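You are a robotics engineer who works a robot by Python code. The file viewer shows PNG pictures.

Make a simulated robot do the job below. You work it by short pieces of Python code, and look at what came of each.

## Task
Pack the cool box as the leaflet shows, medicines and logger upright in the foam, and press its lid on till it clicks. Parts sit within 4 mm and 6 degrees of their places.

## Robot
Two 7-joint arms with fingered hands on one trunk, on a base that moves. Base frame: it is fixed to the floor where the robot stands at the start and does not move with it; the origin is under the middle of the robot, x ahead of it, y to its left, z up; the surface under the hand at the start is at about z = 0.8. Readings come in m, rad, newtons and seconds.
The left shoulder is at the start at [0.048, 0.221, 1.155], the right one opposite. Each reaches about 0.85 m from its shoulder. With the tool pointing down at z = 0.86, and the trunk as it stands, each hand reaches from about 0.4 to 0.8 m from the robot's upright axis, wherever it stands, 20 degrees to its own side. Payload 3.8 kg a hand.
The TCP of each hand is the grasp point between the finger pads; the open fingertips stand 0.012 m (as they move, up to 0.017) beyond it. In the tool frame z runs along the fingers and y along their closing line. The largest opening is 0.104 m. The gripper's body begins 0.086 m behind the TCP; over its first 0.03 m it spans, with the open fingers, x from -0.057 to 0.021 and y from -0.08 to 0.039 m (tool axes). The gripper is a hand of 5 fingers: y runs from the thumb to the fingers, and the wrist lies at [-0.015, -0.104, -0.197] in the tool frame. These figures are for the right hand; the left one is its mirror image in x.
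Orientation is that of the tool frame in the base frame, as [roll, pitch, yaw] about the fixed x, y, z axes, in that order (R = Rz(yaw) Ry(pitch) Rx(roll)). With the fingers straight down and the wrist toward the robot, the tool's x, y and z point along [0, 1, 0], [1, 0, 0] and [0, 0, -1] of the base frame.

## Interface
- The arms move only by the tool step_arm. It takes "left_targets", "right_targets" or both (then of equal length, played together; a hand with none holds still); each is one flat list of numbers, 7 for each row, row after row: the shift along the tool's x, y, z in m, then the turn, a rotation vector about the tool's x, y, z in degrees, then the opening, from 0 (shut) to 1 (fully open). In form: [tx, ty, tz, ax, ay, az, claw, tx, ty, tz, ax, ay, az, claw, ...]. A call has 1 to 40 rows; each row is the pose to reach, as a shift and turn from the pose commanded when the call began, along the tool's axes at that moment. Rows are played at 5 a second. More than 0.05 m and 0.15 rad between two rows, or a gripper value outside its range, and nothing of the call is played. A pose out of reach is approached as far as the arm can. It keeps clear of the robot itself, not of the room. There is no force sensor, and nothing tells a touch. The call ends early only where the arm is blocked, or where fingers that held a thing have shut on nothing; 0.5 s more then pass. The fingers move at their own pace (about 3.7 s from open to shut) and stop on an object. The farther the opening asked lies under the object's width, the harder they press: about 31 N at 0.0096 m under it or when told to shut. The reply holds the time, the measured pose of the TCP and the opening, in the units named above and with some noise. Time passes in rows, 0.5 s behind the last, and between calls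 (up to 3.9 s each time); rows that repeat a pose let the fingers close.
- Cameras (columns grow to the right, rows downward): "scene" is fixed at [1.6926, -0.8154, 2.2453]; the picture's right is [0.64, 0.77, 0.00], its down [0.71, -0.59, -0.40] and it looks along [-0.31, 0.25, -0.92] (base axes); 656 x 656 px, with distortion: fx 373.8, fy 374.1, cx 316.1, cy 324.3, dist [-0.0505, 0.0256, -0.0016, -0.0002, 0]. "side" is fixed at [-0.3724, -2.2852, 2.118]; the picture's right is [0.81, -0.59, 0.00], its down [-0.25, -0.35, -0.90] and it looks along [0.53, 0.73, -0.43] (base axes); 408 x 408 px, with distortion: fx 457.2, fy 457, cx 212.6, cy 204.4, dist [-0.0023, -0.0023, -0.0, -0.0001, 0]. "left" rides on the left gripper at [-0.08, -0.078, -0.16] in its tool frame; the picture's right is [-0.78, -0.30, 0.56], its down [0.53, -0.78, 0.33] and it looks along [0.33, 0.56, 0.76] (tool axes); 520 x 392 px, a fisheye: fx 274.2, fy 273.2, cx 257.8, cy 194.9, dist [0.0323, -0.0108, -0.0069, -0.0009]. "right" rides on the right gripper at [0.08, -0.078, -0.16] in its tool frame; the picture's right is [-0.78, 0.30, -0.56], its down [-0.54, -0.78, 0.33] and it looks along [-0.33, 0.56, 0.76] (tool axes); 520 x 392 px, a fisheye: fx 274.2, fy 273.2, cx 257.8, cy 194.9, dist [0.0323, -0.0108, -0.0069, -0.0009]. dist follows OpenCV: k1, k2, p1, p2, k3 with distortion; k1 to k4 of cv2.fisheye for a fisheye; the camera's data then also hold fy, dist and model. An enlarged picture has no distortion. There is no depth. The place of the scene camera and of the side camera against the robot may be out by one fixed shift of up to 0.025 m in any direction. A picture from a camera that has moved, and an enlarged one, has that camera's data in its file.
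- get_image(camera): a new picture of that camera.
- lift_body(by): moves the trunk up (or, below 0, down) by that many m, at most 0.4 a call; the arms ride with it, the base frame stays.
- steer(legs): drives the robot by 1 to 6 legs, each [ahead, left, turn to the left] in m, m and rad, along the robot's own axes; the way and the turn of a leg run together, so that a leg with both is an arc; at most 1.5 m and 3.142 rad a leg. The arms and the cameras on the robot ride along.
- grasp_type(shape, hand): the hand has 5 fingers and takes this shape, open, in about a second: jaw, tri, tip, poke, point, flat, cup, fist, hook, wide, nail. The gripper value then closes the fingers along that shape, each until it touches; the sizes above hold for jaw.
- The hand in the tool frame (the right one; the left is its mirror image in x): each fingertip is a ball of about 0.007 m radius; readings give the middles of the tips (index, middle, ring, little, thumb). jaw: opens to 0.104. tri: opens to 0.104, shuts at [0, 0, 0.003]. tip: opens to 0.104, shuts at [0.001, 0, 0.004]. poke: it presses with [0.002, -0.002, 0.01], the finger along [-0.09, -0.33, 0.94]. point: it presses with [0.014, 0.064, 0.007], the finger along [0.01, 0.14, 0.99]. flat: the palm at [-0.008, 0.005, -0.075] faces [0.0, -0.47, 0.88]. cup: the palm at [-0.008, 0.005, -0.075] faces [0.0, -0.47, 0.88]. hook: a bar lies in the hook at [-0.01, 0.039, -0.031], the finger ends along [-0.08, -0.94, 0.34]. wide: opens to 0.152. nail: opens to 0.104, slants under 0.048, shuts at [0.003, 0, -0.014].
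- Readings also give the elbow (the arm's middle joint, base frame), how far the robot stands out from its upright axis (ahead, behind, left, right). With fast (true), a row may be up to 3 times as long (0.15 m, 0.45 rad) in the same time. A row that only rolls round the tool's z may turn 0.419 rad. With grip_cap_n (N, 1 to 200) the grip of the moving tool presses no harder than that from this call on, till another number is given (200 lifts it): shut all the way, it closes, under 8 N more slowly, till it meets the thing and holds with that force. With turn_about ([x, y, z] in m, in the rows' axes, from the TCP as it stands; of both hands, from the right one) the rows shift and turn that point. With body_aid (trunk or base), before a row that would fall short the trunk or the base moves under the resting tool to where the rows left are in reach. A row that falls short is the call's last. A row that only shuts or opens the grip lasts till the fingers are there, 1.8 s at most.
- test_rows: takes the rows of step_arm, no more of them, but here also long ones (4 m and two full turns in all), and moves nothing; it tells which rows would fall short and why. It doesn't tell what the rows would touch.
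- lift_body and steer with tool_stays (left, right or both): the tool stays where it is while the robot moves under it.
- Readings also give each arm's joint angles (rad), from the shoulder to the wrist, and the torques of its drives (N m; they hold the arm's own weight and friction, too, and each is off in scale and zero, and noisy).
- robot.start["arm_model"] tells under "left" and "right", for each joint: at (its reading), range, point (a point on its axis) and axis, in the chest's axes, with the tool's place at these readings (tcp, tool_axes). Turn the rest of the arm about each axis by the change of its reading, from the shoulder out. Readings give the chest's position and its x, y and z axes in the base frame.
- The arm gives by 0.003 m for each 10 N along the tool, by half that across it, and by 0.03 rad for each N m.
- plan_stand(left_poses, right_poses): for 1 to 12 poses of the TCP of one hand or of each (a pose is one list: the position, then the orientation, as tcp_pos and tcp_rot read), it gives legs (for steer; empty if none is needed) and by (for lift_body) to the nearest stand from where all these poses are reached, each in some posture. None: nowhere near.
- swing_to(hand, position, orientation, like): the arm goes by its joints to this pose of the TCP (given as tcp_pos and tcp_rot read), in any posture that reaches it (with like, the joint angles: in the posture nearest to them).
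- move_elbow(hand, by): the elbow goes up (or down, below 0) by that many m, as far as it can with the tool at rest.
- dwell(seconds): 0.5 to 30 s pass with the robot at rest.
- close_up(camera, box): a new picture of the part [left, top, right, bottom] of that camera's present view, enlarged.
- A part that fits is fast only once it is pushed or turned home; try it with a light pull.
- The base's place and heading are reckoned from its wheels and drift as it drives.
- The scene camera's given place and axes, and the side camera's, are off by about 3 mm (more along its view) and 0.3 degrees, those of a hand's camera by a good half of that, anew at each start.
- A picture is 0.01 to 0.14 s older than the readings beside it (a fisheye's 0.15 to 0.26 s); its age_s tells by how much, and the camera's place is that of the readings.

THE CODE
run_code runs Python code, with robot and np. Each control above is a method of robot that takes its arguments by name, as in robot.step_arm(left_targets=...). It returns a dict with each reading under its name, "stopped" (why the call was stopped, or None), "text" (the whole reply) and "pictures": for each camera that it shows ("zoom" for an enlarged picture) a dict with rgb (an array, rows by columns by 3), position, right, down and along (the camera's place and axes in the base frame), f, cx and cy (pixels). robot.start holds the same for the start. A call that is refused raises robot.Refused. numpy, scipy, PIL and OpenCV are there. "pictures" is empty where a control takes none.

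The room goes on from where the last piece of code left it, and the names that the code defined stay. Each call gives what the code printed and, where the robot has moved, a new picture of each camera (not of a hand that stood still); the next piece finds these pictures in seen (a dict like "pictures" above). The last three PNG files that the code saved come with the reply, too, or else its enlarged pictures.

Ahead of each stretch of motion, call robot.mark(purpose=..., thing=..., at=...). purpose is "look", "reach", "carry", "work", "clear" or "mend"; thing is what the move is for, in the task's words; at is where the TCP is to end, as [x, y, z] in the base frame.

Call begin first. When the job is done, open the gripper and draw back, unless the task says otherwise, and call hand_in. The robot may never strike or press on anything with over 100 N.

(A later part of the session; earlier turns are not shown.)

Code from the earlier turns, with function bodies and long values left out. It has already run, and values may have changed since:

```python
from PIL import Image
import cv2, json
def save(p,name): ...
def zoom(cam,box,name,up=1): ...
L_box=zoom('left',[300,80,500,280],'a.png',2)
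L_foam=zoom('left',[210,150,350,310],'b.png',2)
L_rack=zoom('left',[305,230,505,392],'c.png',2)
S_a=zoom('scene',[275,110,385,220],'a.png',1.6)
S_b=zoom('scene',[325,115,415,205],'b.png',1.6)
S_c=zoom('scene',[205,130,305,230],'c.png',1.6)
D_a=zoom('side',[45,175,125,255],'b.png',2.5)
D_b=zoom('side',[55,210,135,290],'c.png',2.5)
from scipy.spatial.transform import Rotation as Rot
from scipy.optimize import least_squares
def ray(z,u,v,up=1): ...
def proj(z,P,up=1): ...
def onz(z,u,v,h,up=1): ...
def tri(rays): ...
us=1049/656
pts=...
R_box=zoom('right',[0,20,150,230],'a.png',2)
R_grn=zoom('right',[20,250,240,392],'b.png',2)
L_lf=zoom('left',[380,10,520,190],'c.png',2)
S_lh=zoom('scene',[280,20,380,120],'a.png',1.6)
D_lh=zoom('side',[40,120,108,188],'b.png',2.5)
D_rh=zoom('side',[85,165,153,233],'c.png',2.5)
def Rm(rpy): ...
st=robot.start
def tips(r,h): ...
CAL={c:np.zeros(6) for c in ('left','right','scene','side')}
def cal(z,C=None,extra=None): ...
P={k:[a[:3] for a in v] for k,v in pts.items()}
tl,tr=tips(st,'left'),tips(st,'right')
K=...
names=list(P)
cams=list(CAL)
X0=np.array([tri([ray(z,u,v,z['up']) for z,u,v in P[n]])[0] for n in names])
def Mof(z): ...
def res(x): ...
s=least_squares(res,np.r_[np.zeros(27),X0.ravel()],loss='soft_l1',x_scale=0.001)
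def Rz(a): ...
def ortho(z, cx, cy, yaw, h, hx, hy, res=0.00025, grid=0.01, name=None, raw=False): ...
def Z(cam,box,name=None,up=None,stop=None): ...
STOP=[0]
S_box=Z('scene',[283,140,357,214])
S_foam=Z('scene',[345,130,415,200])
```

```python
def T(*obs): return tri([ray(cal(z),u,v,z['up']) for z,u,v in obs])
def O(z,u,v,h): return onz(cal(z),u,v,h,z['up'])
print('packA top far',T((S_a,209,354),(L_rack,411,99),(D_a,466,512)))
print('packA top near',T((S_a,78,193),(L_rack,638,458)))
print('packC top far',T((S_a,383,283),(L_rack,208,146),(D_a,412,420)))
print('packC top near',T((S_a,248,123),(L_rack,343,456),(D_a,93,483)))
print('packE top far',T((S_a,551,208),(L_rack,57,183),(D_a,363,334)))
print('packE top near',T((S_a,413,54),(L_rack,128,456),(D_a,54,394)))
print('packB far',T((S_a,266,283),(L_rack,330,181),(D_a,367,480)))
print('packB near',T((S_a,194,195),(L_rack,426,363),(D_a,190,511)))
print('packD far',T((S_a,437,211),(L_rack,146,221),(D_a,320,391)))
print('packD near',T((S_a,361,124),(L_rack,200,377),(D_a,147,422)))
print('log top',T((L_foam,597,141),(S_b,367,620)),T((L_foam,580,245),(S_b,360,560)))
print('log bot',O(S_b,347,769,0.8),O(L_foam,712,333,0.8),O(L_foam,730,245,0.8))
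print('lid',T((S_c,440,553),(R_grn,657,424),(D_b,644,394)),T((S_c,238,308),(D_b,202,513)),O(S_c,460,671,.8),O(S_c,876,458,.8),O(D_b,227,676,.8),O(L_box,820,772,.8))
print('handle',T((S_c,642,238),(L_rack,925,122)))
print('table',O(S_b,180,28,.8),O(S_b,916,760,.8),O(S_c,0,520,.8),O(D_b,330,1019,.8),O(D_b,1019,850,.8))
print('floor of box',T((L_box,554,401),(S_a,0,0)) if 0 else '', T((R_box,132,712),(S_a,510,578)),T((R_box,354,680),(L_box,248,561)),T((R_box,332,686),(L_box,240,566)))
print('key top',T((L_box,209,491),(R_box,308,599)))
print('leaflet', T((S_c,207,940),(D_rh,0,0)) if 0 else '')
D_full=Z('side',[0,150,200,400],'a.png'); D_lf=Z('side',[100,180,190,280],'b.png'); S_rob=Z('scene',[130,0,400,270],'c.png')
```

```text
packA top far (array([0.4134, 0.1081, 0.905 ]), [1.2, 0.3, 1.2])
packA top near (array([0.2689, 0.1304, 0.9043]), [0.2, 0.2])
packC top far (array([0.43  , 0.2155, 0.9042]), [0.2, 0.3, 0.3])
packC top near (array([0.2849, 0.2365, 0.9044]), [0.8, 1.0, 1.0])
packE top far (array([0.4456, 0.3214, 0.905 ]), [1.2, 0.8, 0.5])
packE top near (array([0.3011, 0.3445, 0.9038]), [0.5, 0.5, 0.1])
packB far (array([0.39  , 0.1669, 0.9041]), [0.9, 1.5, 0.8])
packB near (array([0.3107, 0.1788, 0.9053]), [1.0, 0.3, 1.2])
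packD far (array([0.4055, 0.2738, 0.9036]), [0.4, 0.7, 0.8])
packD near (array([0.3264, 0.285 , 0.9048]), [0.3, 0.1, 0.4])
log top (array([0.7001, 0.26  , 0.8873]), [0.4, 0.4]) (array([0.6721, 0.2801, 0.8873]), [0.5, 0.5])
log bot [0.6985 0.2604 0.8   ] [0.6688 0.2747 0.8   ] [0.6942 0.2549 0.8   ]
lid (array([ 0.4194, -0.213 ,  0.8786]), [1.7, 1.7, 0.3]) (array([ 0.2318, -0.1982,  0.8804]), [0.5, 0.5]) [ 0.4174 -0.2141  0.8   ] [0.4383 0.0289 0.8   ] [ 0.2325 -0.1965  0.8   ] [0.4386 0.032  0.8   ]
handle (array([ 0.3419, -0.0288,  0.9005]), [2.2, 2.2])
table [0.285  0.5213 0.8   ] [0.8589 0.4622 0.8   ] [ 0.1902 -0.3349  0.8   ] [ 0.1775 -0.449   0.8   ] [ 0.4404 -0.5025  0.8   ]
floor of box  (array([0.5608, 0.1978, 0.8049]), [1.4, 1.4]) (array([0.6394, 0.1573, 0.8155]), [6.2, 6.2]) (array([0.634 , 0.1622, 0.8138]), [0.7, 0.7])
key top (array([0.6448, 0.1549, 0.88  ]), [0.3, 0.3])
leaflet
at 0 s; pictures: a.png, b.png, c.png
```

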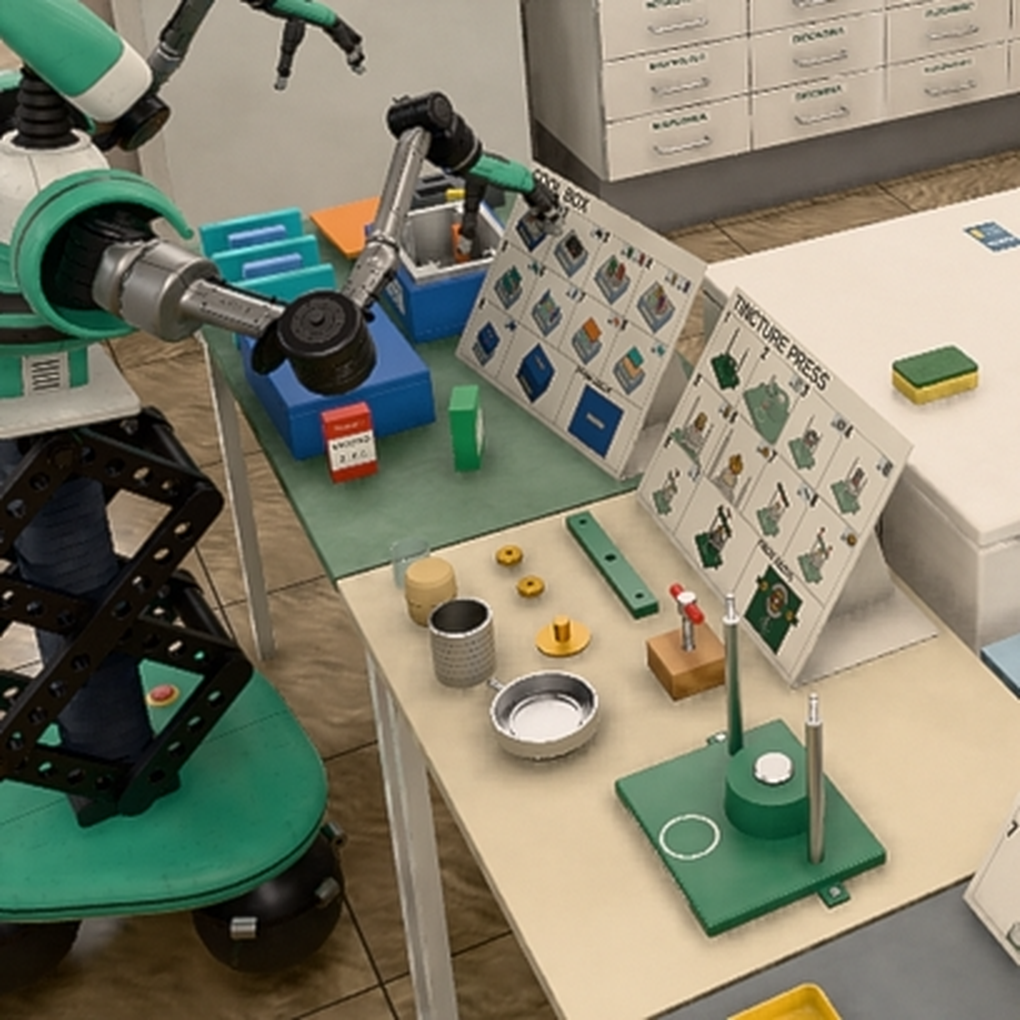

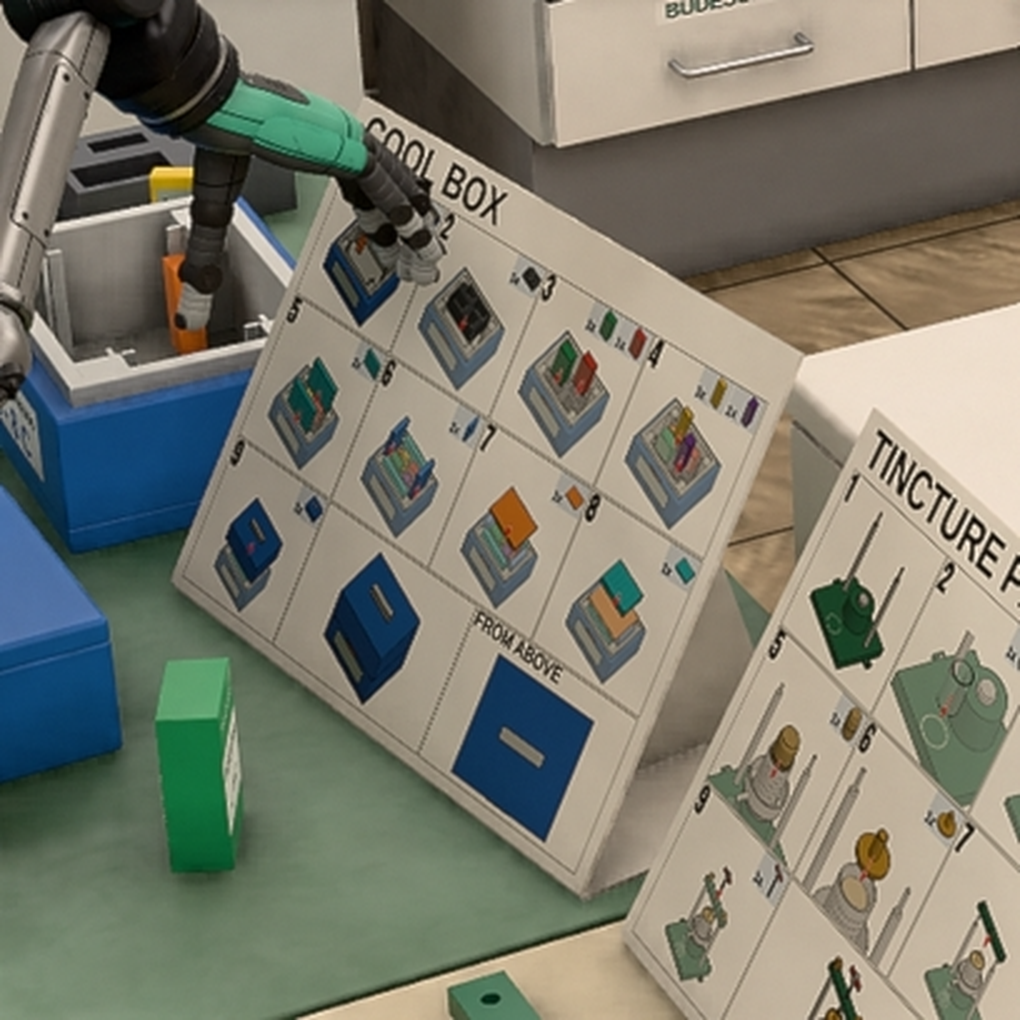

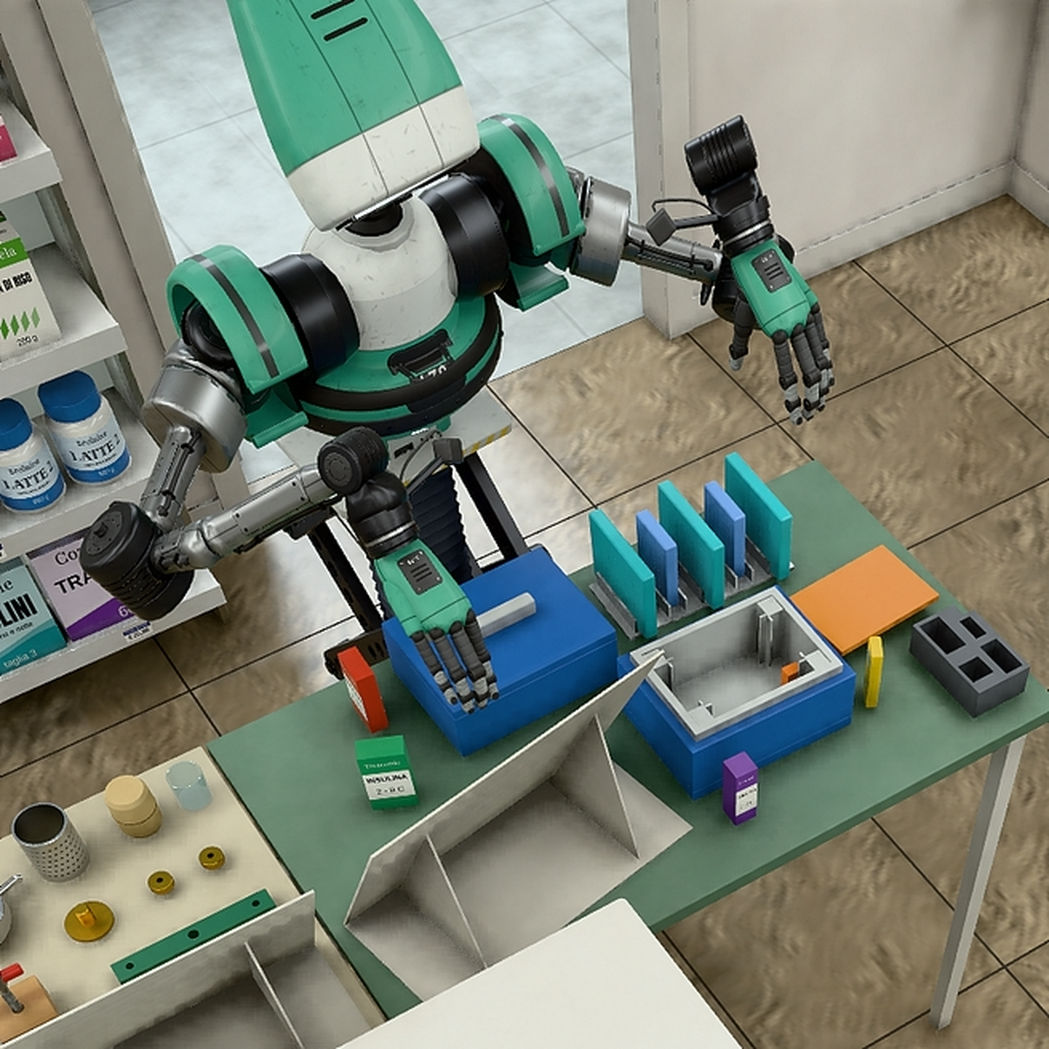

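```python
from scipy.ndimage import map_coordinates, gaussian_filter
import itertools, copy
# sizes in m; every object's origin = middle of its underside
DIM=dict(bo_a=.0935,bo_b=.1235,bo_h=.087,co_a=.081,co_b=.111,co_h=.099,in_a=.070,in_b=.100,fl=.012,po_a=.042,po_b=.076,po_h=.097,
 ra0=.0445,ra1=.0475,rb0=.0745,rb1=.0775,key_h=.08,
 f_a=.043,f_b=.073,f_h=.045,
 g_a=.0152,g_b=.0297,g_h=.091,r_a=.0125,r_b=.0275,r_h=.091,p_a=.0154,p_b=.0154,p_h=.087,y_a=.0075,y_b=.0175,y_h=.087,
 k_t=.0095,k_l=.0745,k_s=.0405,k_h=.101,d_a=.061,d_b=.088,d_h=.009,l_a=.0935,l_b=.1235,l_h=.08,h_a=.009,h_b=.06,h_h=.02)
PK=dict(green=(-.0212,.0362,.0168,.031),purple=(-.0212,-.037,.0168,.0168),red=(.0218,-.037,.014,.0288),logger=(.0218,.025,.009,.019))
def cub(lo,hi,r=0): return (np.array(lo,float),np.array(hi,float),r)
def cub_edges(c,only=None):
    lo,hi,r=c; E=[]
    for ax in range(3):
        i,j=[k for k in range(3) if k!=ax]
        for si in(-1,1):
            for sj in(-1,1):
                p=np.zeros(3);p[i]=hi[i]-r if si>0 else lo[i]+r;p[j]=hi[j]-r if sj>0 else lo[j]+r
                a=p.copy();b=p.copy();a[ax]=lo[ax]+r;b[ax]=hi[ax]-r
                E.append((a,b,np.eye(3)[i]*si,np.eye(3)[j]*sj,r))
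    return E
def hole_edges(ca,cb,ha,hb,h):
    E=[];Zz=np.array([0,0,1.])
    for s in(-1,1):
        E.append((np.array([ca+s*ha,cb-hb,h]),np.array([ca+s*ha,cb+hb,h]),Zz,np.array([-s,0,0.]),0))
        E.append((np.array([ca-ha,cb+s*hb,h]),np.array([ca+ha,cb+s*hb,h]),Zz,np.array([0,-s,0.]),0))
    return E
def srt(a0,a1,b0,b1,z0,z1,r=0): return cub([min(a0,a1),min(b0,b1),z0],[max(a0,a1),max(b0,b1),z1],r)
def shape(kind,D):
    def one(a,b,h,r=0):
        c=cub([-a,-b,0],[a,b,h],r); return [c],cub_edges(c)
    if kind=='box':
        S=[];E=cub_edges(cub([-D['bo_a'],-D['bo_b'],0],[D['bo_a'],D['bo_b'],D['bo_h']],.0015))
        E+=cub_edges(cub([-D['co_a'],-D['co_b'],D['bo_h']],[D['co_a'],D['co_b'],D['co_h']]))+hole_edges(0,0,D['in_a'],D['in_b'],D['co_h'])
        for s in(-1,1):
            S+=[srt(s*D['in_a'],s*D['bo_a'],-D['bo_b'],D['bo_b'],0,D['bo_h']),srt(-D['bo_a'],D['bo_a'],s*D['in_b'],s*D['bo_b'],0,D['bo_h']),
                srt(s*D['in_a'],s*D['co_a'],-D['co_b'],D['co_b'],0,D['co_h']),srt(-D['co_a'],D['co_a'],s*D['in_b'],s*D['co_b'],0,D['co_h'])]
            for t in(-1,1):
                c=srt(s*D['po_a'],s*D['in_a'],t*D['po_b'],t*D['in_b'],D['fl'],D['po_h']);S.append(c)
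                E+=[e for e in cub_edges(c) if (e[2]+e[3])[2]>0 and (e[2]+e[3])@[s,t,0]<0]
                c=srt(s*D['ra0'],s*D['ra1'],t*.066,t*D['po_b'],D['fl'],D['po_h']);S.append(c)
                E+=[e for e in cub_edges(c) if (e[2]+e[3])[2]>0 and (e[2]+e[3])[0]!=0]
                c=srt(s*.033,s*D['po_a'],t*D['rb0'],t*D['rb1'],D['fl'],D['po_h']);S.append(c)
                E+=[e for e in cub_edges(c) if (e[2]+e[3])[2]>0 and (e[2]+e[3])[1]!=0]
        S.append(srt(.028,.0445,.052,.0745,D['fl'],D['key_h'])); S.append(srt(-.07,.07,-.1,.1,0,D['fl']))
        return S,E
    if kind=='foam':
        a,b,h=D['f_a'],D['f_b'],D['f_h']
        poly=[(-a,-b),(a,-b),(a,b-.0225),(a-.017,b-.0225),(a-.017,b),(-a,b)];E=[];N=[]
        for i in range(6):
            p,q=np.array(poly[i]),np.array(poly[(i+1)%6]);t=(q-p)/np.linalg.norm(q-p);n=np.array([t[1],-t[0],0]);N.append(n)
            E+=[(np.r_[p,h],np.r_[q,h],n,np.array([0,0,1.]),0),(np.r_[p,0],np.r_[q,0],n,np.array([0,0,-1.]),0)]
        for i in (0,1,2,4,5): E.append((np.r_[poly[i],0],np.r_[poly[i],h],N[i-1],N[i],0))
        for k,v in PK.items(): E+=hole_edges(*[D.get(k+str(i),v[i]) for i in range(4)],h)
        return [srt(-a,a,-b,b-.0225,0,h),srt(-a,a-.017,-b,b,0,h)],E
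    if kind=='green': return one(D['g_a'],D['g_b'],D['g_h'])
    if kind=='red': return one(D['r_a'],D['r_b'],D['r_h'])
    if kind=='purple': return one(D['p_a'],D['p_b'],D['p_h'])
    if kind=='logger': return one(D['y_a'],D['y_b'],D['y_h'],D.get('y_r',.0025))
    if kind=='long': return one(D['k_t'],D['k_l'],D['k_h'],D.get('k_r',.003))
    if kind=='short': return one(D['k_t'],D['k_s'],D['k_h'],D.get('k_r',.003))
    if kind=='div': return one(D['d_a'],D['d_b'],D['d_h'],.001)
    if kind=='lid':
        S,E=one(D['l_a'],D['l_b'],D['l_h'],.002); c=cub([-D['h_a'],-D['h_b'],D['l_h']],[D['h_a'],D['h_b'],D['l_h']+D['h_h']],.003)
        return S+[c],E+cub_edges(c)
def pose(x,y,z,yaw): 
    M=np.eye(4);M[:3,:3]=Rz(yaw);M[:3,3]=[x,y,z];return M
OBJ=dict(box=['box',pose(.5939,.1092,.8,-7.47)],foam=['foam',pose(.7341,.4041,.8,83.4)],
 green=['green',pose(.4175,-.3238,.8,-30.3)],red=['red',pose(.281,-.2692,.8,-98)],purple=['purple',pose(.7233,.0078,.8,-8.6)],
 logger=['logger',pose(.686,.270,.8,54.3)],A=['long',pose(.3412,.1192,.804,-98.5)],B=['short',pose(.3503,.1728,.804,-98.5)],C=['long',pose(.3575,.226,.804,-98.5)],
 D=['short',pose(.366,.2794,.804,-98.5)],E=['long',pose(.3733,.333,.804,-98.5)],div=['div',pose(.5615,.364,.82,-2.4)],lid=['lid',pose(.3355,-.083,.8,-5.1)])
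def xf(M,p): return np.asarray(p)@M[:3,:3].T+M[:3,3]
def blocked(Pw,cam,objs=None,D=None,eps=0.0006):
    out=np.zeros(len(Pw),bool)
    for n,(k,M) in (objs or OBJ).items():
        Mi=np.linalg.inv(M);p=xf(Mi,Pw);c=xf(Mi,cam);d=c-p;d[np.abs(d)<1e-9]=1e-9
        for lo,hi,r in shape(k,D or DIM)[0]:
            e=eps+0.5*r+(0.0008 if k=='box' and (hi-lo).min()>0.02 and (hi-lo).max()>0.15 else 0)
            t0=(lo+e-p)/d;t1=(hi-e-p)/d
            a=np.minimum(t0,t1).max(1);b=np.maximum(t0,t1).min(1)
            out|=(a<b)&(b>0)&(a<1)
    return out
def edge_arrays(kind,D):
    E=shape(kind,D)[1]
    return [np.array([e[i] for e in E]) for i in range(5)]
def samples(zc,name,objs=None,step=4):
    objs=objs or OBJ; kind,M=objs[name]; A,B,N1,N2,Rr=edge_arrays(kind,DIM)
    cam=xf(np.linalg.inv(M),zc['position']); out=[]
    H,W=zc['rgb'].shape[:2]
    for i in range(len(A)):
        Pw=xf(M,np.array([A[i],B[i]]))
        if ((Pw-zc['position'])@zc['along']).min()<0.02: continue
        uv=proj(zc,Pw);L=np.linalg.norm(uv[1]-uv[0])
        if L<8: continue
        n=int(min(60,max(2,L/step)));t=np.linspace(3.5/L,1-3.5/L,n)
        p=A[i]+t[:,None]*(B[i]-A[i]);v=cam-p[n//2];e=(B[i]-A[i])/np.linalg.norm(B[i]-A[i]);v=v-e*(v@e);v/=np.linalg.norm(v)
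        f1,f2=v@N1[i],v@N2[i]
        if f1<=0 and f2<=0: continue
        m=(N1[i]+N2[i])/np.sqrt(2); sil=not(f1>0 and f2>0)
        if sil: m=m-v*(m@v);m/=np.linalg.norm(m)
        elif min(f1,f2)<0.06: continue
        pw=xf(M,p+Rr[i]*m);q=proj(zc,pw);tg=(uv[1]-uv[0])/L
        wgt=1.0 if (sil or Rr[i]==0) else 0.25
        for k in range(n):
            if 6<q[k,0]<W-7 and 6<q[k,1]<H-7: out.append((i,t[k],m,pw[k],q[k],tg,wgt))
    if not out: return None
    S=dict(zip(('i','t','m','pw','q','tg','w'),[np.array(a) for a in zip(*out)]))
    ok=~blocked(S['pw'],zc['position'],objs)
    if 'mask' in zc: ok&=~zc['mask'][S['q'][:,1].astype(int),S['q'][:,0].astype(int)]
    if not ok.any(): return None
    return {k:v[ok] for k,v in S.items()}
def search(zc,S,w=4,thr=5):
    if 'blur' not in zc: zc['blur']=gaussian_filter(zc['rgb'].astype(np.float32),(0.6,0.6,0))
    nr=np.stack([-S['tg'][:,1],S['tg'][:,0]],1); s=np.arange(-w-1,w+1.01,0.25); tt=np.array([-2,-1,0,1,2.])
    q=S['q'][:,None,None,:]+s[None,:,None,None]*nr[:,None,None,:]+tt[None,None,:,None]*S['tg'][:,None,None,:]
    pr=np.stack([map_coordinates(zc['blur'][...,c],[q[...,1],q[...,0]],order=1,mode='nearest').mean(2) for c in range(3)],-1)
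    g=np.linalg.norm(pr[:,4:]-pr[:,:-4],axis=-1);s2=s[2:-2]
    g=gaussian_filter(g,(0,1.5))
    k=np.argmax(g*np.exp(-0.5*(s2/(w*0.9))**2),1);idx=np.arange(len(k))
    for _ in range(6):
        k=np.clip(k,1,len(s2)-2);k=k+(g[idx,k+1]>g[idx,k])*1-(g[idx,k-1]>g[idx,k])*1
    ok=(k>0)&(k<len(s2)-1);k=np.clip(k,1,len(s2)-2)
    a,b,c=g[idx,k-1],g[idx,k],g[idx,k+1];ok&=(b>thr)&(b>=a)&(b>=c)
    off=s2[k]+0.25*np.clip(0.5*(a-c)/np.minimum(a-2*b+c,-1e-6),-1,1)
    S=dict(S);S['nr']=nr;S['hit']=S['q']+off[:,None]*nr;S['off']=off
    return {k:v[ok] for k,v in S.items()}
SX={}
def calz(z): 
    return cal(z,None,SX.get((z['cam'],z['stop'])))
def dpose(M,d,c=(0,0,0)):
    M2=M.copy();R=Rot.from_rotvec(d[3:]).as_matrix();cw=xf(M,np.array(c,float))
    M2[:3,:3]=R@M[:3,:3];M2[:3,3]=cw+R@(M[:3,3]-cw)+d[:3];return M2
def fit(obs,free,dims=(),camfree=(),stopfree=False,ws=(5,3,2),sig=0.5,verbose=True,prior=None):
    # obs: list of (view,[names]); free: {name: dof indices}
    for w in ws:
        M=[]
        for z,ns in obs:
            zc=calz(z); objs=z.get('objs') or OBJ
            objs={**objs,**{n:OBJ[n] for n in ns}}
            for n in ns:
                S=samples(zc,n,objs)
                if S is None: continue
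                S=search(zc,S,w); z['blur']=zc['blur']
                if len(S['i']): 
                    cnt=np.bincount(S['i'])[S['i']]; S['w']=S['w']/np.sqrt(np.maximum(cnt/4,1)); M.append((z,n,S))
        keys=[('o',n,i) for n,f in free.items() for i in f]+[('d',d,0) for d in dims]+[('c',c,i) for c in camfree for i in range(6)]
        stops=sorted({(z['cam'],z['stop']) for z,_ in obs if z['cam'] in('left','right')}) if stopfree else []
        keys+=[('s',s,i) for s in stops for i in range(6)]
        def unpack(x):
            d={n:np.zeros(6) for n in free};D=dict(DIM);C={c:v.copy() for c,v in CAL.items()};Sx={s:SX.get(s,np.zeros(6)).copy() for s in set(stops)|set(SX)}
            for (t,n,i),v in zip(keys,x):
                if t=='o': d[n][i]=v
                elif t=='d': D[n]+=v
                elif t=='c': C[n][i]+=v
                else: Sx[n][i]+=v
            return d,D,C,Sx
        EA0={OBJ[n][0]:edge_arrays(OBJ[n][0],DIM) for _,n,_ in M}; cache={}
        def res(x):
            d,D,C,Sx=unpack(x);r=[];zz={}
            key=tuple(D.values())
            if key not in cache:
                if len(cache)>200: cache.clear()
                cache[key]={k:edge_arrays(k,D) for k in EA0}
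            EA=cache[key]
            PM={n:dpose(OBJ[n][1],d[n]) for n in d}
            for z,n,S in M:
                if id(z) not in zz: zz[id(z)]=cal(z,C,Sx.get((z['cam'],z['stop'])))
                A,B,_,_,Rr=EA[OBJ[n][0]];i=S['i']
                p=A[i]+S['t'][:,None]*(B[i]-A[i])+Rr[i][:,None]*S['m']
                q=proj(zz[id(z)],xf(PM.get(n,OBJ[n][1]),p))
                e=((q-S['hit'])*S['nr']).sum(1)/sig; S['e']=e*sig
                r.append(S['w']*np.sign(e)*np.sqrt(np.log1p(e*e)))
            for c in camfree:
                if c in('left','right'): r.append(C[c]/[.002,.002,.003,.003,.003,.003])
                else: r.append((C[c]-CAL0[c])/[.003,.003,.003,.002,.002,.002])
            if camfree: 
                for z,u,v,p in K: r.append((proj(cal(z,C),p,z['up'])[0]-[u,v])/3)
            for s in stops: r.append(Sx[s]/[.0004,.0004,.0004,.001,.001,.001])
            for n in dims: r.append([(D[n]-DIM[n])/0.003])
            for n in d: r.append(d[n]/(prior if prior is not None else np.array([.02,.02,.02,.2,.2,.2])))
            return np.concatenate(r)
        s=least_squares(res,np.zeros(len(keys)),x_scale=0.001,max_nfev=12,diff_step=None)
        res(s.x);d,D,C,Sx=unpack(s.x)
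        for n in d: OBJ[n][1]=dpose(OBJ[n][1],d[n])
        DIM.update(D);CAL.update(C);SX.update(Sx)
    sd=np.sqrt(np.diag(np.linalg.inv(s.jac.T@s.jac)))
    if verbose:
        print(' | '.join(f"{z['cam']}{z['stop']} {n}: {len(S['e'])} {np.median(np.abs(S['e'])):.2f}" for z,n,S in M))
        for n in free: print(n,show(OBJ[n][1]),'sd',np.round([v*(1000 if k[2]<3 else 57.3) for k,v in zip(keys,sd) if k[:2]==('o',n)],2))
        if dims: print({n:round(DIM[n]*1000,2) for n in dims})
        for c in camfree: print(c,CAL[c])
def show(M): return f"{M[:3,3]} rpy {np.round(Rot.from_matrix(M[:3,:3]).as_euler('xyz',degrees=True),2)}"
def overlay(z,names,name,objs=None,extra=None):
    zc=calz(z);up=z['up'];im=Image.fromarray(z['rgb']);im=np.array(im.resize((int(round(im.width*up)),int(round(im.height*up))),Image.LANCZOS))
    for n in names:
        S=samples(zc,n,objs or OBJ)
        if S is None: continue
        for q in (S['q']+.5)*up-.5: cv2.circle(im,(int(round(q[0]*16)),int(round(q[1]*16))),16,(255,0,255),-1,cv2.LINE_AA,4)
    if extra is not None:
        for q in proj(zc,extra,up): cv2.circle(im,(int(q[0]),int(q[1])),4,(255,255,0),1,cv2.LINE_AA)
    Image.fromarray(im).save(name)
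CAL0=copy.deepcopy(CAL)
for k,v in PK.items():
    for i in range(4): DIM[k+str(i)]=v[i]
DIM['k_r']=.003;DIM['y_r']=.0025
S_rack=Z('scene',[275,110,345,180]); S_gr=Z('scene',[195,150,265,220]); S_lid=Z('scene',[222,130,296,204])
L_rack2=Z('left',[305,260,420,375]); L_rack3=Z('left',[380,250,500,370]); R_g2=Z('right',[140,300,232,392]); R_box2=Z('right',[0,40,110,170])
packs=list('ABCDE')
OBS0=[(S_box,['box','purple']),(S_foam,['foam','logger']),(S_b,['div']),(S_rack,packs),(S_gr,['green','red']),(S_lid,['lid']),
 (L_box,['box','purple']),(L_foam,['foam','logger','div']),(L_rack,['lid']),(L_rack2,packs),(L_rack3,packs),(R_grn,['red','lid']),(R_g2,['green']),(R_box2,['box','foam','logger']),
 (D_a,['box','div']+packs),(D_b,['green','red','lid'])]
import time;t0=time.time()
fit(OBS0,{n:[0,1,5] for n in OBJ},ws=(6,3))
print(time.time()-t0)
overlay(S_a,list(OBJ),'a.png');overlay(L_rack,list(OBJ),'b.png');overlay(S_c,list(OBJ),'c.png')
```

```text
scene0 box: 1100 0.48 | scene0 purple: 152 0.48 | scene0 foam: 530 0.24 | scene0 logger: 115 0.24 | scene0 div: 218 1.14 | scene0 A: 197 0.57 | scene0 B: 155 0.75 | scene0 C: 184 0.92 | scene0 D: 160 1.00 | scene0 E: 191 1.17 | scene0 green: 208 0.54 | scene0 red: 185 0.77 | scene0 lid: 321 1.10 | left0 box: 845 0.69 | left0 purple: 59 0.52 | left0 foam: 339 0.40 | left0 logger: 73 0.59 | left0 div: 240 0.18 | left0 lid: 193 0.80 | left0 B: 32 0.93 | left0 C: 170 0.33 | left0 D: 222 0.52 | left0 E: 175 0.46 | left0 A: 214 1.05 | left0 B: 105 0.99 | left0 C: 209 0.42 | left0 D: 63 0.64 | right0 red: 135 0.27 | right0 lid: 158 1.40 | right0 green: 219 0.44 | right0 box: 646 0.69 | side0 box: 343 0.51 | side0 div: 71 0.59 | side0 A: 95 1.01 | side0 B: 42 0.61 | side0 C: 97 0.79 | side0 D: 40 0.47 | side0 E: 95 0.67 | side0 green: 93 0.69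 | side0 red: 97 0.75 | side0 lid: 239 1.03
box [0.5937 0.1093 0.8   ] rpy [ 0.    0.   -7.65] sd [0.03 0.03 0.02]
foam [0.7341 0.4045 0.8   ] rpy [ 0.    0.   83.77] sd [0.04 0.05 0.05]
green [ 0.4171 -0.3241  0.8   ] rpy [  0.     0.   -30.31] sd [0.05 0.05 0.14]
red [ 0.2809 -0.2694  0.8   ] rpy [  0.     0.   -98.02] sd [0.07 0.08 0.22]
purple [0.7236 0.0077 0.8   ] rpy [ 0.    0.   -8.38] sd [0.1  0.08 0.32]
logger [0.6857 0.27   0.8   ] rpy [ 0.    0.   55.49] sd [0.11 0.1  0.41]
A [0.3413 0.1193 0.804 ] rpy [  0.     0.   -98.37] sd [0.07 0.08 0.09]
B [0.3493 0.1728 0.804 ] rpy [  0.     0.   -97.68] sd [0.08 0.08 0.15]
C [0.3577 0.2261 0.804 ] rpy [  0.     0.   -98.44] sd [0.07 0.06 0.07]
D [0.3653 0.2796 0.804 ] rpy [  0.     0.   -98.42] sd [0.05 0.08 0.15]
E [0.3737 0.3326 0.804 ] rpy [  0.     0.   -98.27] sd [0.09 0.1  0.12]
div [0.5614 0.365  0.82  ] rpy [ 0.    0.   -2.11] sd [0.14 0.11 0.13]
lid [ 0.3354 -0.0824  0.8   ] rpy [ 0.   0.  -4.2] sd [0.07 0.13 0.06]
3.1995272636413574
at 0 s; pictures: a.png, b.png, c.png
```

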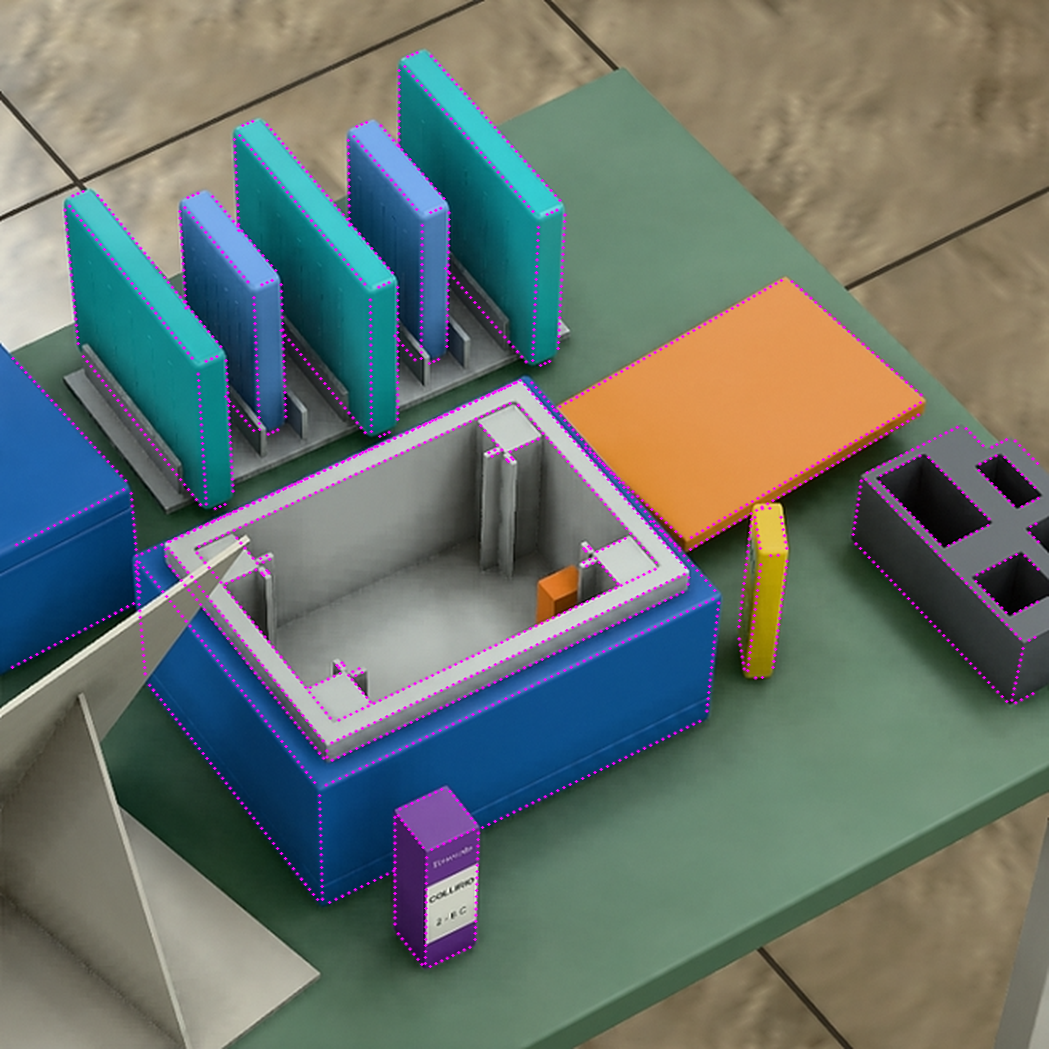

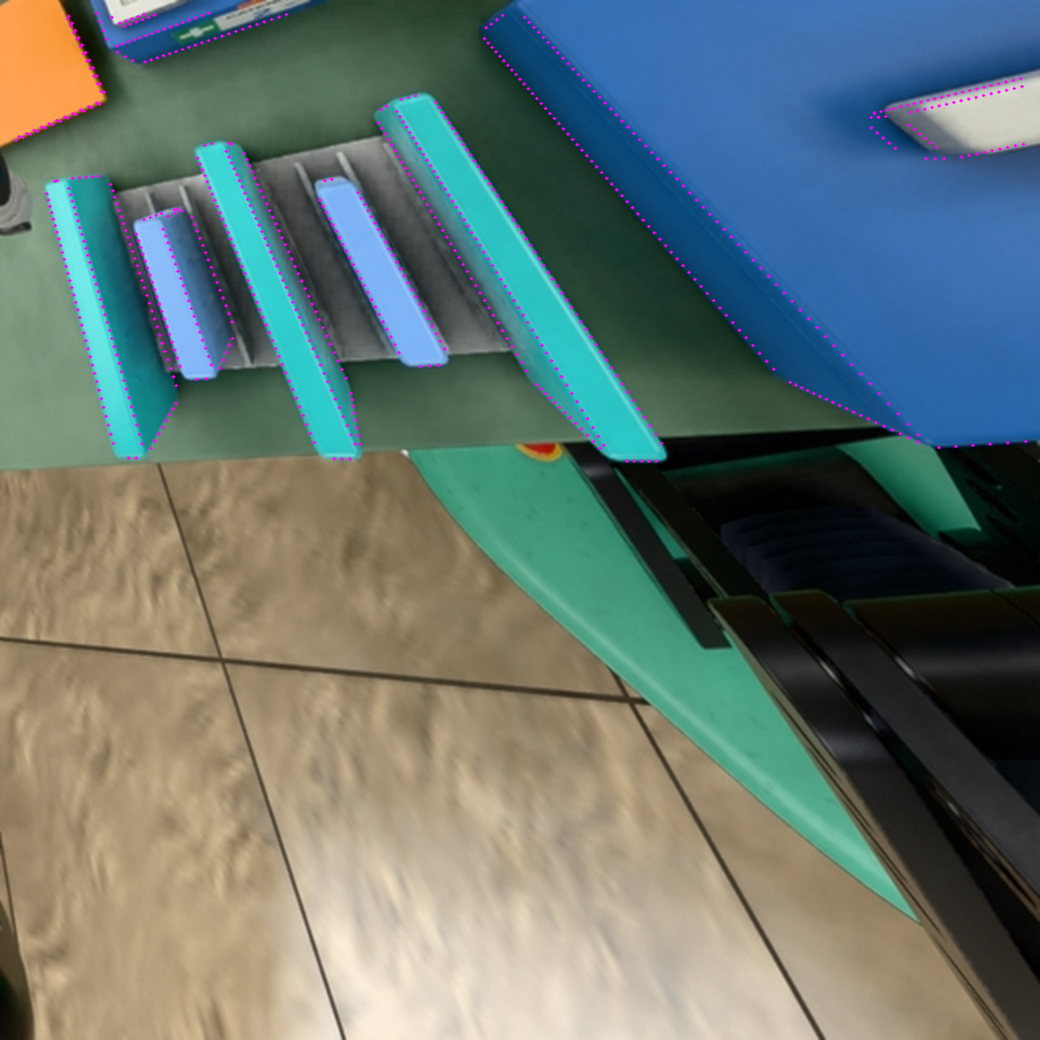

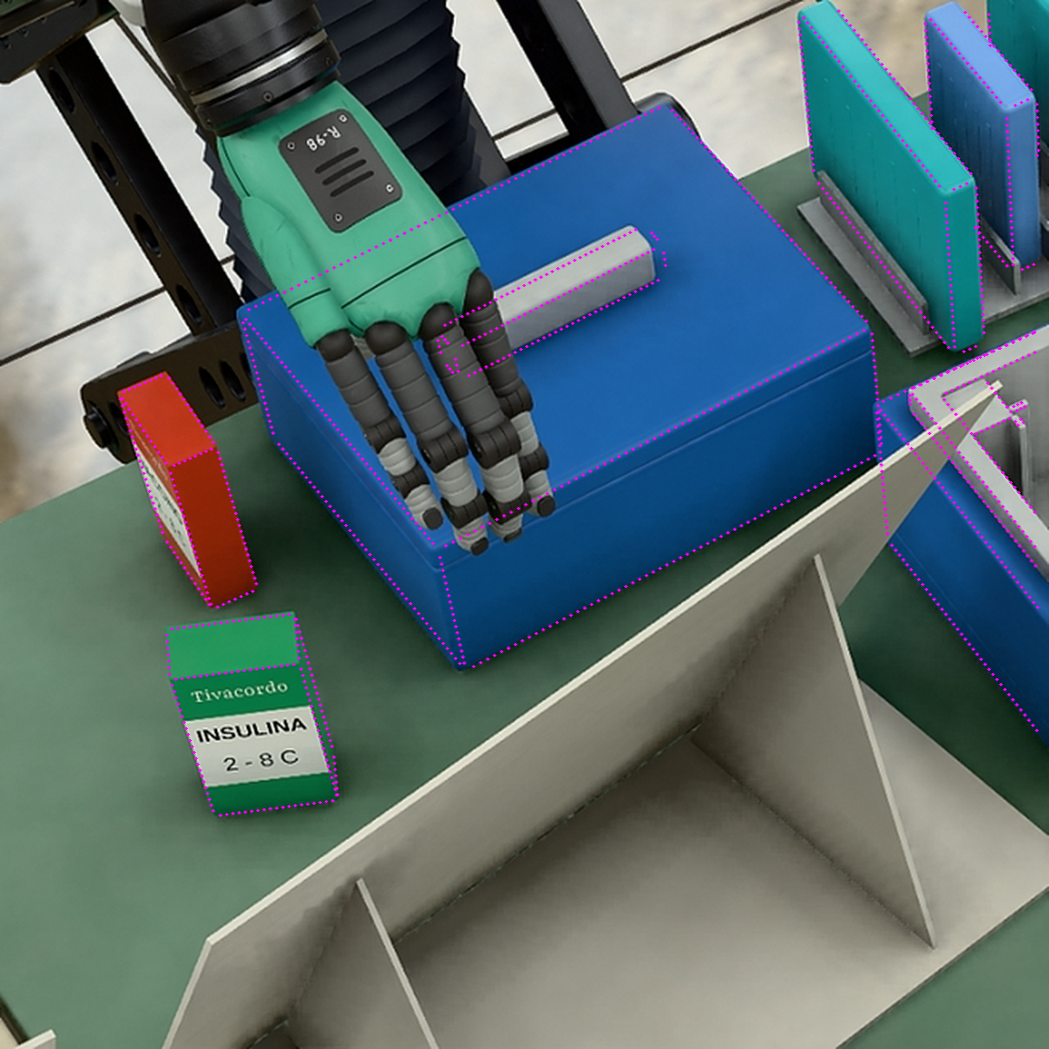

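```python
DIM['h_b']=.055
t0=time.time()
fr={n:[0,1,5] for n in OBJ}
for n in packs+['div']: fr[n]=[0,1,2,5]
fit(OBS0,fr,dims=[d for d in DIM if d not in('fl','key_h')],camfree=list(CAL),ws=(4,2.5,2))
print(time.time()-t0)
print('leaflet tr',T((S_c,207,940),(D_lf,804,356)),'br',O(D_lf,583,893,.805),'tl',T((S_c,997,381),(R_box,721,578),(L_lf,447,565)),'bl',T((R_grn,474,73),(L_box,943,478)))
R0=np.array([[0,1,0],[1,0,0],[0,0,-1.]]).T
def tool(p,yaw=0,pitch=0,roll=0):
    # yaw: heading of tool y from +x; pitch>0 lifts the fingers' direction ahead (wrist lower); roll about tool y
    M=np.eye(4);M[:3,:3]=Rz(yaw)@R0@Rot.from_euler('x',-pitch,degrees=True).as_matrix()@Rot.from_euler('y',roll,degrees=True).as_matrix();M[:3,3]=p;return M
def Mread(r,h):
    M=np.eye(4);M[:3,:3]=Rm(r[h+'_tcp_rot']);M[:3,3]=r[h+'_tcp_pos'];return M
CMD={h:Mread(st,h) for h in('left','right')}
def row(M0,M,c):
    D=np.linalg.inv(M0)@M
    return list(D[:3,3])+list(Rot.from_matrix(D[:3,:3]).as_rotvec(degrees=True))+[c]
def test(h,Ms):
    r=robot.test_rows(**{h+'_targets':[float(v) for M in Ms for v in row(CMD[h],M,1)]}); return r
r=test('left',[tool([.734,.404,.95],84),tool([.734,.404,.83],84)]); print(r['text']); print(r.keys())
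```

```text
scene0 box: 1098 0.15 | scene0 purple: 155 0.18 | scene0 foam: 529 0.08 | scene0 logger: 118 0.14 | scene0 div: 213 0.07 | scene0 A: 189 0.31 | scene0 B: 141 0.17 | scene0 C: 176 0.29 | scene0 D: 147 0.18 | scene0 E: 183 0.43 | scene0 green: 208 0.29 | scene0 red: 186 0.15 | scene0 lid: 458 0.33 | left0 box: 852 0.13 | left0 purple: 58 0.11 | left0 foam: 334 0.13 | left0 logger: 85 0.20 | left0 div: 259 0.10 | left0 lid: 198 0.19 | left0 B: 32 0.06 | left0 C: 171 0.38 | left0 D: 184 0.25 | left0 E: 174 0.26 | left0 A: 187 0.31 | left0 B: 102 0.07 | left0 C: 207 0.33 | left0 D: 62 0.59 | right0 red: 134 0.20 | right0 lid: 215 0.39 | right0 green: 299 0.24 | right0 box: 642 0.20 | side0 box: 334 0.20 | side0 div: 69 0.06 | side0 A: 87 0.30 | side0 B: 42 0.18 | side0 C: 86 0.36 | side0 D: 42 0.41 | side0 E: 89 0.85 | side0 green: 95 0.25 | side0 red: 108 0.16 | side0 lid: 222 0.45
box [0.5938 0.1097 0.8   ] rpy [ 0.    0.   -7.55] sd [0.45 0.48 0.05]
foam [0.7336 0.4054 0.8   ] rpy [ 0.    0.   83.93] sd [0.59 0.57 0.07]
green [ 0.4175 -0.3238  0.8   ] rpy [  0.     0.   -30.28] sd [0.47 0.54 0.09]
red [ 0.2813 -0.2692  0.8   ] rpy [  0.     0.   -98.02] sd [0.47 0.55 0.14]
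purple [0.7236 0.0084 0.8   ] rpy [ 0.   0.  -8.4] sd [0.47 0.5  0.28]
logger [0.6856 0.2706 0.8   ] rpy [ 0.    0.   53.83] sd [0.52 0.52 0.39]
A [0.341  0.1197 0.805 ] rpy [  0.     0.   -98.53] sd [0.46 0.51 0.23 0.08]
B [0.349  0.1731 0.8052] rpy [  0.     0.   -98.47] sd [0.47 0.52 0.24 0.13]
C [0.3569 0.2265 0.805 ] rpy [  0.     0.   -98.56] sd [0.48 0.52 0.23 0.07]
D [0.365  0.2798 0.8052] rpy [  0.     0.   -98.46] sd [0.5  0.54 0.26 0.17]
E [0.3728 0.3331 0.805 ] rpy [  0.     0.   -98.61] sd [0.52 0.56 0.25 0.1 ]
div [0.5615 0.3652 0.8204] rpy [ 0.    0.   -2.08] sd [0.54 0.56 0.33 0.1 ]
lid [ 0.3353 -0.0835  0.8   ] rpy [ 0.    0.   -4.75] sd [0.44 0.51 0.06]
{'bo_a': np.float64(94.58), 'bo_b': np.float64(124.52), 'bo_h': np.float64(87.13), 'co_a': np.float64(81.3), 'co_b': np.float64(111.23), 'co_h': np.float64(99.03), 'in_a': np.float64(70.21), 'in_b': np.float64(100.28), 'po_a': np.float64(42.09), 'po_b': np.float64(76.15), 'po_h': np.float64(97.32), 'ra0': np.float64(44.62), 'ra1': np.float64(48.02), 'rb0': np.float64(74.63), 'rb1': np.float64(77.97), 'f_a': np.float64(43.39), 'f_b': np.float64(73.23), 'f_h': np.float64(44.41), 'g_a': np.float64(15.87), 'g_b': np.float64(29.84), 'g_h': np.float64(91.15), 'r_a': np.float64(12.84), 'r_b': np.float64(27.85), 'r_h': np.float64(91.28), 'p_a': np.float64(15.86), 'p_b': np.float64(15.73), 'p_h': np.float64(87.37), 'y_a': np.float64(7.95), 'y_b': np.float64(17.83), 'y_h': np.float64(89.8), 'k_t': np.float64(10.04), 'k_l': np.float64(74.99), 'k_s': np.float64(41.01), 'k_h': np.float64(99.51), 'd_a': np.float64(62.05), 'd_b': np.float64(87.95), 'd_h': np.float64(8.61), 'l_a': np.float64(94.8), 'l_b': np.float64(124.7), 'l_h': np.float64(80.71), 'h_a': np.float64(9.84), 'h_b': np.float64(54.79), 'h_h': np.float64(22.32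), 'green0': np.float64(-20.95), 'green1': np.float64(36.04), 'green2': np.float64(16.76), 'green3': np.float64(30.88), 'purple0': np.float64(-21.14), 'purple1': np.float64(-36.97), 'purple2': np.float64(16.95), 'purple3': np.float64(16.92), 'red0': np.float64(21.91), 'red1': np.float64(-37.02), 'red2': np.float64(13.98), 'red3': np.float64(28.89), 'logger0': np.float64(22.05), 'logger1': np.float64(25.0), 'logger2': np.float64(8.9), 'logger3': np.float64(18.91), 'k_r': np.float64(4.11), 'y_r': np.float64(2.8)}
left [-0.0011  0.0007  0.0008  0.001   0.0008 -0.0007]
right [-0.0019  0.0003 -0.0032 -0.0012 -0.0015 -0.0002]
scene [-0.0053 -0.009  -0.0155  0.0022 -0.0004 -0.0012]
side [-0.0025 -0.0073 -0.007  -0.0001 -0.0001 -0.0029]
20.2365939617157
leaflet tr (array([ 0.6957, -0.4779,  1.064 ]), [1.1, 1.1]) br [ 0.5478 -0.4888  0.805 ] tl (array([ 0.6635, -0.0584,  1.0644]), [0.5, 0.6, 0.7]) bl (array([ 0.5143, -0.0694,  0.805 ]), [0.0, 0.0])
left hand would fall short: row 1, 2 (row 1: the arm is stretched; short by 0.036 m and 0.14 rad; the last pose is in reach with the trunk moved by -0.15 m; with body_aid the robot looks for a place from which the rows are in reach)
left fingertips at the last pose, as now bent (base frame): [[0.746, 0.46, 0.827], [0.729, 0.463, 0.826], [0.713, 0.466, 0.83], [0.697, 0.464, 0.849], [0.728, 0.345, 0.828]]
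dict_keys(['stopped', 'text', 'left hand would fall short', 'left fingertips at the last pose, as now bent (base frame)', 'pictures'])
at 0 s; pictures: scene, side
```

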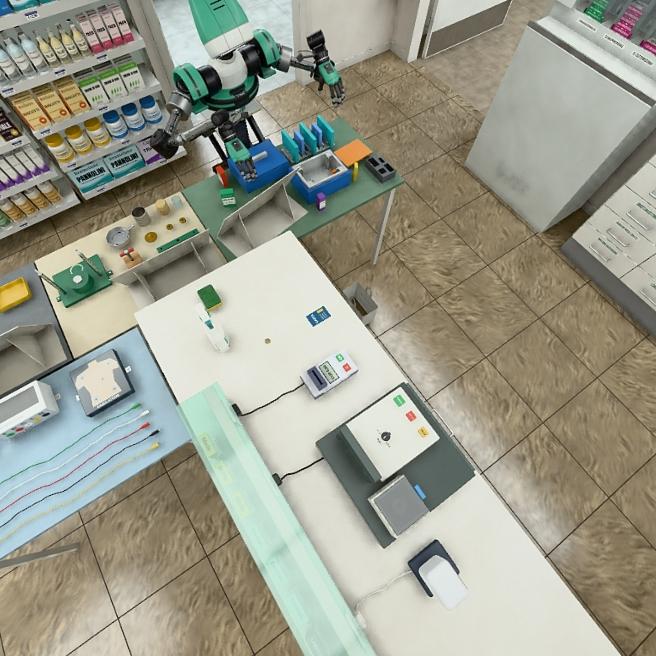

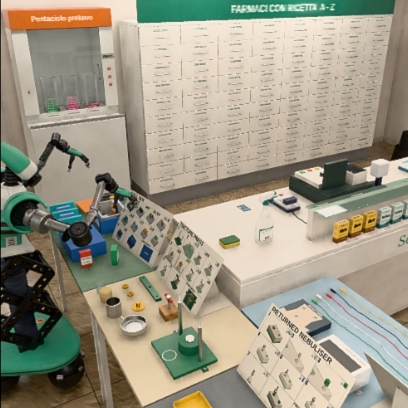

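```python
AM=st['arm_model']
def chest(r):
    M=np.eye(4);M[:3,:3]=np.array(r['chest axes']).T;M[:3,3]=r['chest position'];return M
def fk(h,q,C):
    a=AM[h];M=C.copy();pts=[]
    for i in range(7):
        p=np.array(a['point'][i]);ax=np.array(a['axis'][i]);ax=ax/np.linalg.norm(ax)
        pts.append(xf(M,p))
        R=Rot.from_rotvec(ax*(q[i]-a['at'][i])).as_matrix();J=np.eye(4);J[:3,:3]=R;J[:3,3]=p-R@p;M=M@J
    Tt=np.eye(4);Tt[:3,:3]=np.array(a['tool_axes']).T;Tt[:3,3]=a['tcp']
    return M@Tt,np.array(pts)
for h in('left','right'):
    M,p=fk(h,st[h+'_joint angles'],chest(st));print(show(M),p[3],p[5])
for q4 in(.035,.1,.2,.3,.4,.6,1,2.513):
    q=list(st['left_joint angles']);q[3]=q4;M,p=fk('left',q,chest(st));print(q4,np.linalg.norm(p[5]-p[1]))
def tt(label,h,Ms):
    r=test(h,Ms); print(label,':',r['text'].split('\n')[0])
BX=OBJ['box'][1]
def bx(a,b,z): return xf(OBJ['box'][1],[a,b,z-.8])
for ro in(0,15,20,25,30): tt(f'foam roll{ro}','left',[tool([.734,.405,.95],84,0,-ro),tool([.734,.405,.83],84,0,-ro)])
print(xf(tool([.734,.405,.83],84,0,-30),[.015,-.104,-.197]))
for dx in(-.06,-.04,-.02,0.02,.04,.06,.08,.1,.12): tt(f'foam dx{dx}','left',[tool([.734+dx,.405,.83],84)])
tt('purple','left',[tool([.6,.1,1.0],-98),tool([.7236,.008,.875],-98)])
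tt('green','right',[tool([.4175,-.324,.95],-30),tool([.4175,-.324,.875],-30),tool([.4175,-.324,1.02],-30),tool([.45,0,1.02],-7),tool(bx(-.021,.036,1.02),-7.5),tool(bx(-.021,.036,.895),-7.5)])
tt('red','right',[tool([.281,-.269,.95],82),tool([.281,-.269,.875],82),tool([.281,-.269,1.02],82),tool([.45,0,1.02],-7),tool(bx(.021,-.036,1.02),-7.5),tool(bx(.021,-.036,.895),-7.5)])
tt('lid','right',[tool([.335,-.0835,.97],-5),tool([.335,-.0835,.893],-5),tool([.335,-.0835,1.06],-5),tool(bx(0,0,1.06),-7.5),tool(bx(0,0,.97),-7.5)])
for n in 'ACE':
    p=OBJ[n][1][:3,3]; tt(n,'left',[tool(p+[0,0,.15],-98.5),tool(p+[0,0,.085],-98.5),tool(p+[0,0,.21],-98.5),tool(bx(.059,0,1.02),-7.5),tool(bx(.059,0,.91),-7.5)])
```

```text
[0.4814 0.2489 1.1397] rpy [-179.94   -0.03   90.  ] [0.2461 0.4254 1.0819] [0.3771 0.2638 1.3371]
[ 0.529  -0.2491  1.0621] rpy [-179.91   -0.07   90.  ] [ 0.2107 -0.4592  1.1028] [ 0.4248 -0.2644  1.2595]
0.035 0.6208398654671108
0.1 0.6220850126259775
0.2 0.6227217296383796
0.3 0.6218071465456396
0.4 0.6193435613423408
0.6 0.6097981117796791
1 0.572651909280264
2.513 0.2502677072880138
foam roll0 : left hand would fall short: row 1, 2 (row 1: the arm is stretched; short by 0.036 m and 0.14 rad; the last pose is in reach with the trunk moved by -0.15 m; with body_aid the robot looks for a place from which the rows are in reach)
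foam roll15 : left hand would fall short: row 2 (row 2: the arm is stretched; short by 0.038 m and 0.0 rad; the last pose is in reach with the trunk moved by -0.1 m; with body_aid the robot looks for a place from which the rows are in reach)
foam roll20 : every row is in reach
foam roll25 : every row is in reach
foam roll30 : every row is in reach
[0.6122 0.3132 0.9931]
foam dx-0.06 : every row is in reach
foam dx-0.04 : left hand would fall short: row 1 (row 1: the arm is stretched; short by 0.014 m and 0.052 rad; the last pose is in reach with the trunk moved by -0.15 m; with body_aid the robot looks for a place from which the rows are in reach)
foam dx-0.02 : left hand would fall short: row 1 (row 1: the arm is stretched; short by 0.033 m and 0.105 rad; the last pose is in reach with the trunk moved by -0.2 m; with body_aid the robot looks for a place from which the rows are in reach)
foam dx0.02 : left hand would fall short: row 1 (row 1: the arm is stretched; short by 0.069 m and 0.227 rad; the last pose is in reach with the trunk moved by -0.2 m; with body_aid the robot looks for a place from which the rows are in reach)
foam dx0.04 : left hand would fall short: row 1 (row 1: the arm is stretched; short by 0.087 m and 0.279 rad; no clear posture reaches the last pose from here; it does with the base 0.1 m ahead and 0.0 to the left and the trunk moved by -0.15; with body_aid the robot looks for a place from which the rows are in reach)
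foam dx0.06 : left hand would fall short: row 1 (row 1: the arm is stretched; short by 0.106 m and 0.332 rad; no clear posture reaches the last pose from here; it does with the base 0.1 m ahead and 0.0 to the left and the trunk moved by -0.15; with body_aid the robot looks for a place from which the rows are in reach)
foam dx0.08 : left hand would fall short: row 1 (row 1: the arm is stretched; short by 0.124 m and 0.384 rad; no clear posture reaches the last pose from here; it does with the base 0.2 m ahead and 0.0 to the left; with body_aid the robot looks for a place from which the rows are in reach)
foam dx0.1 : left hand would fall short: row 1 (row 1: the arm is stretched; short by 0.142 m and 0.419 rad; no clear posture reaches the last pose from here; it does with the base 0.2 m ahead and 0.0 to the left and the trunk moved by -0.15; with body_aid the robot looks for a place from which the rows are in reach)
foam dx0.12 : left hand would fall short: row 1 (row 1: the arm is stretched; short by 0.16 m and 0.454 rad; no clear posture reaches the last pose from here; it does with the base 0.2 m ahead and 0.0 to the left and the trunk moved by -0.15; with body_aid the robot looks for a place from which the rows are in reach)
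purple : left hand would fall short: row 2 (row 2: the arm is stretched; short by 0.132 m and 0.0 rad; no clear posture reaches the last pose from here; it does with the base 0.1 m ahead and 0.0 to the left and the trunk moved by -0.15; with body_aid the robot looks for a place from which the rows are in reach)
green : every row is in reach
red : right hand would fall short: row 1, 2, 3, 4 (row 1: joint 7 at its end (1 is at the shoulder); short by 0.161 m and 0.855 rad; another posture of the arm reaches the last pose; with body_aid the robot looks for a place from which the rows are in reach)
lid : right hand would fall short: row 1, 2, 3 (row 1: joint 4 at its end (1 is at the shoulder); short by 0.069 m and 0.017 rad; another posture of the arm reaches the last pose; with body_aid the robot looks for a place from which the rows are in reach)
A : every row is in reach
C : every row is in reach
E : every row is in reach
at 0 s; pictures: scene, side
```

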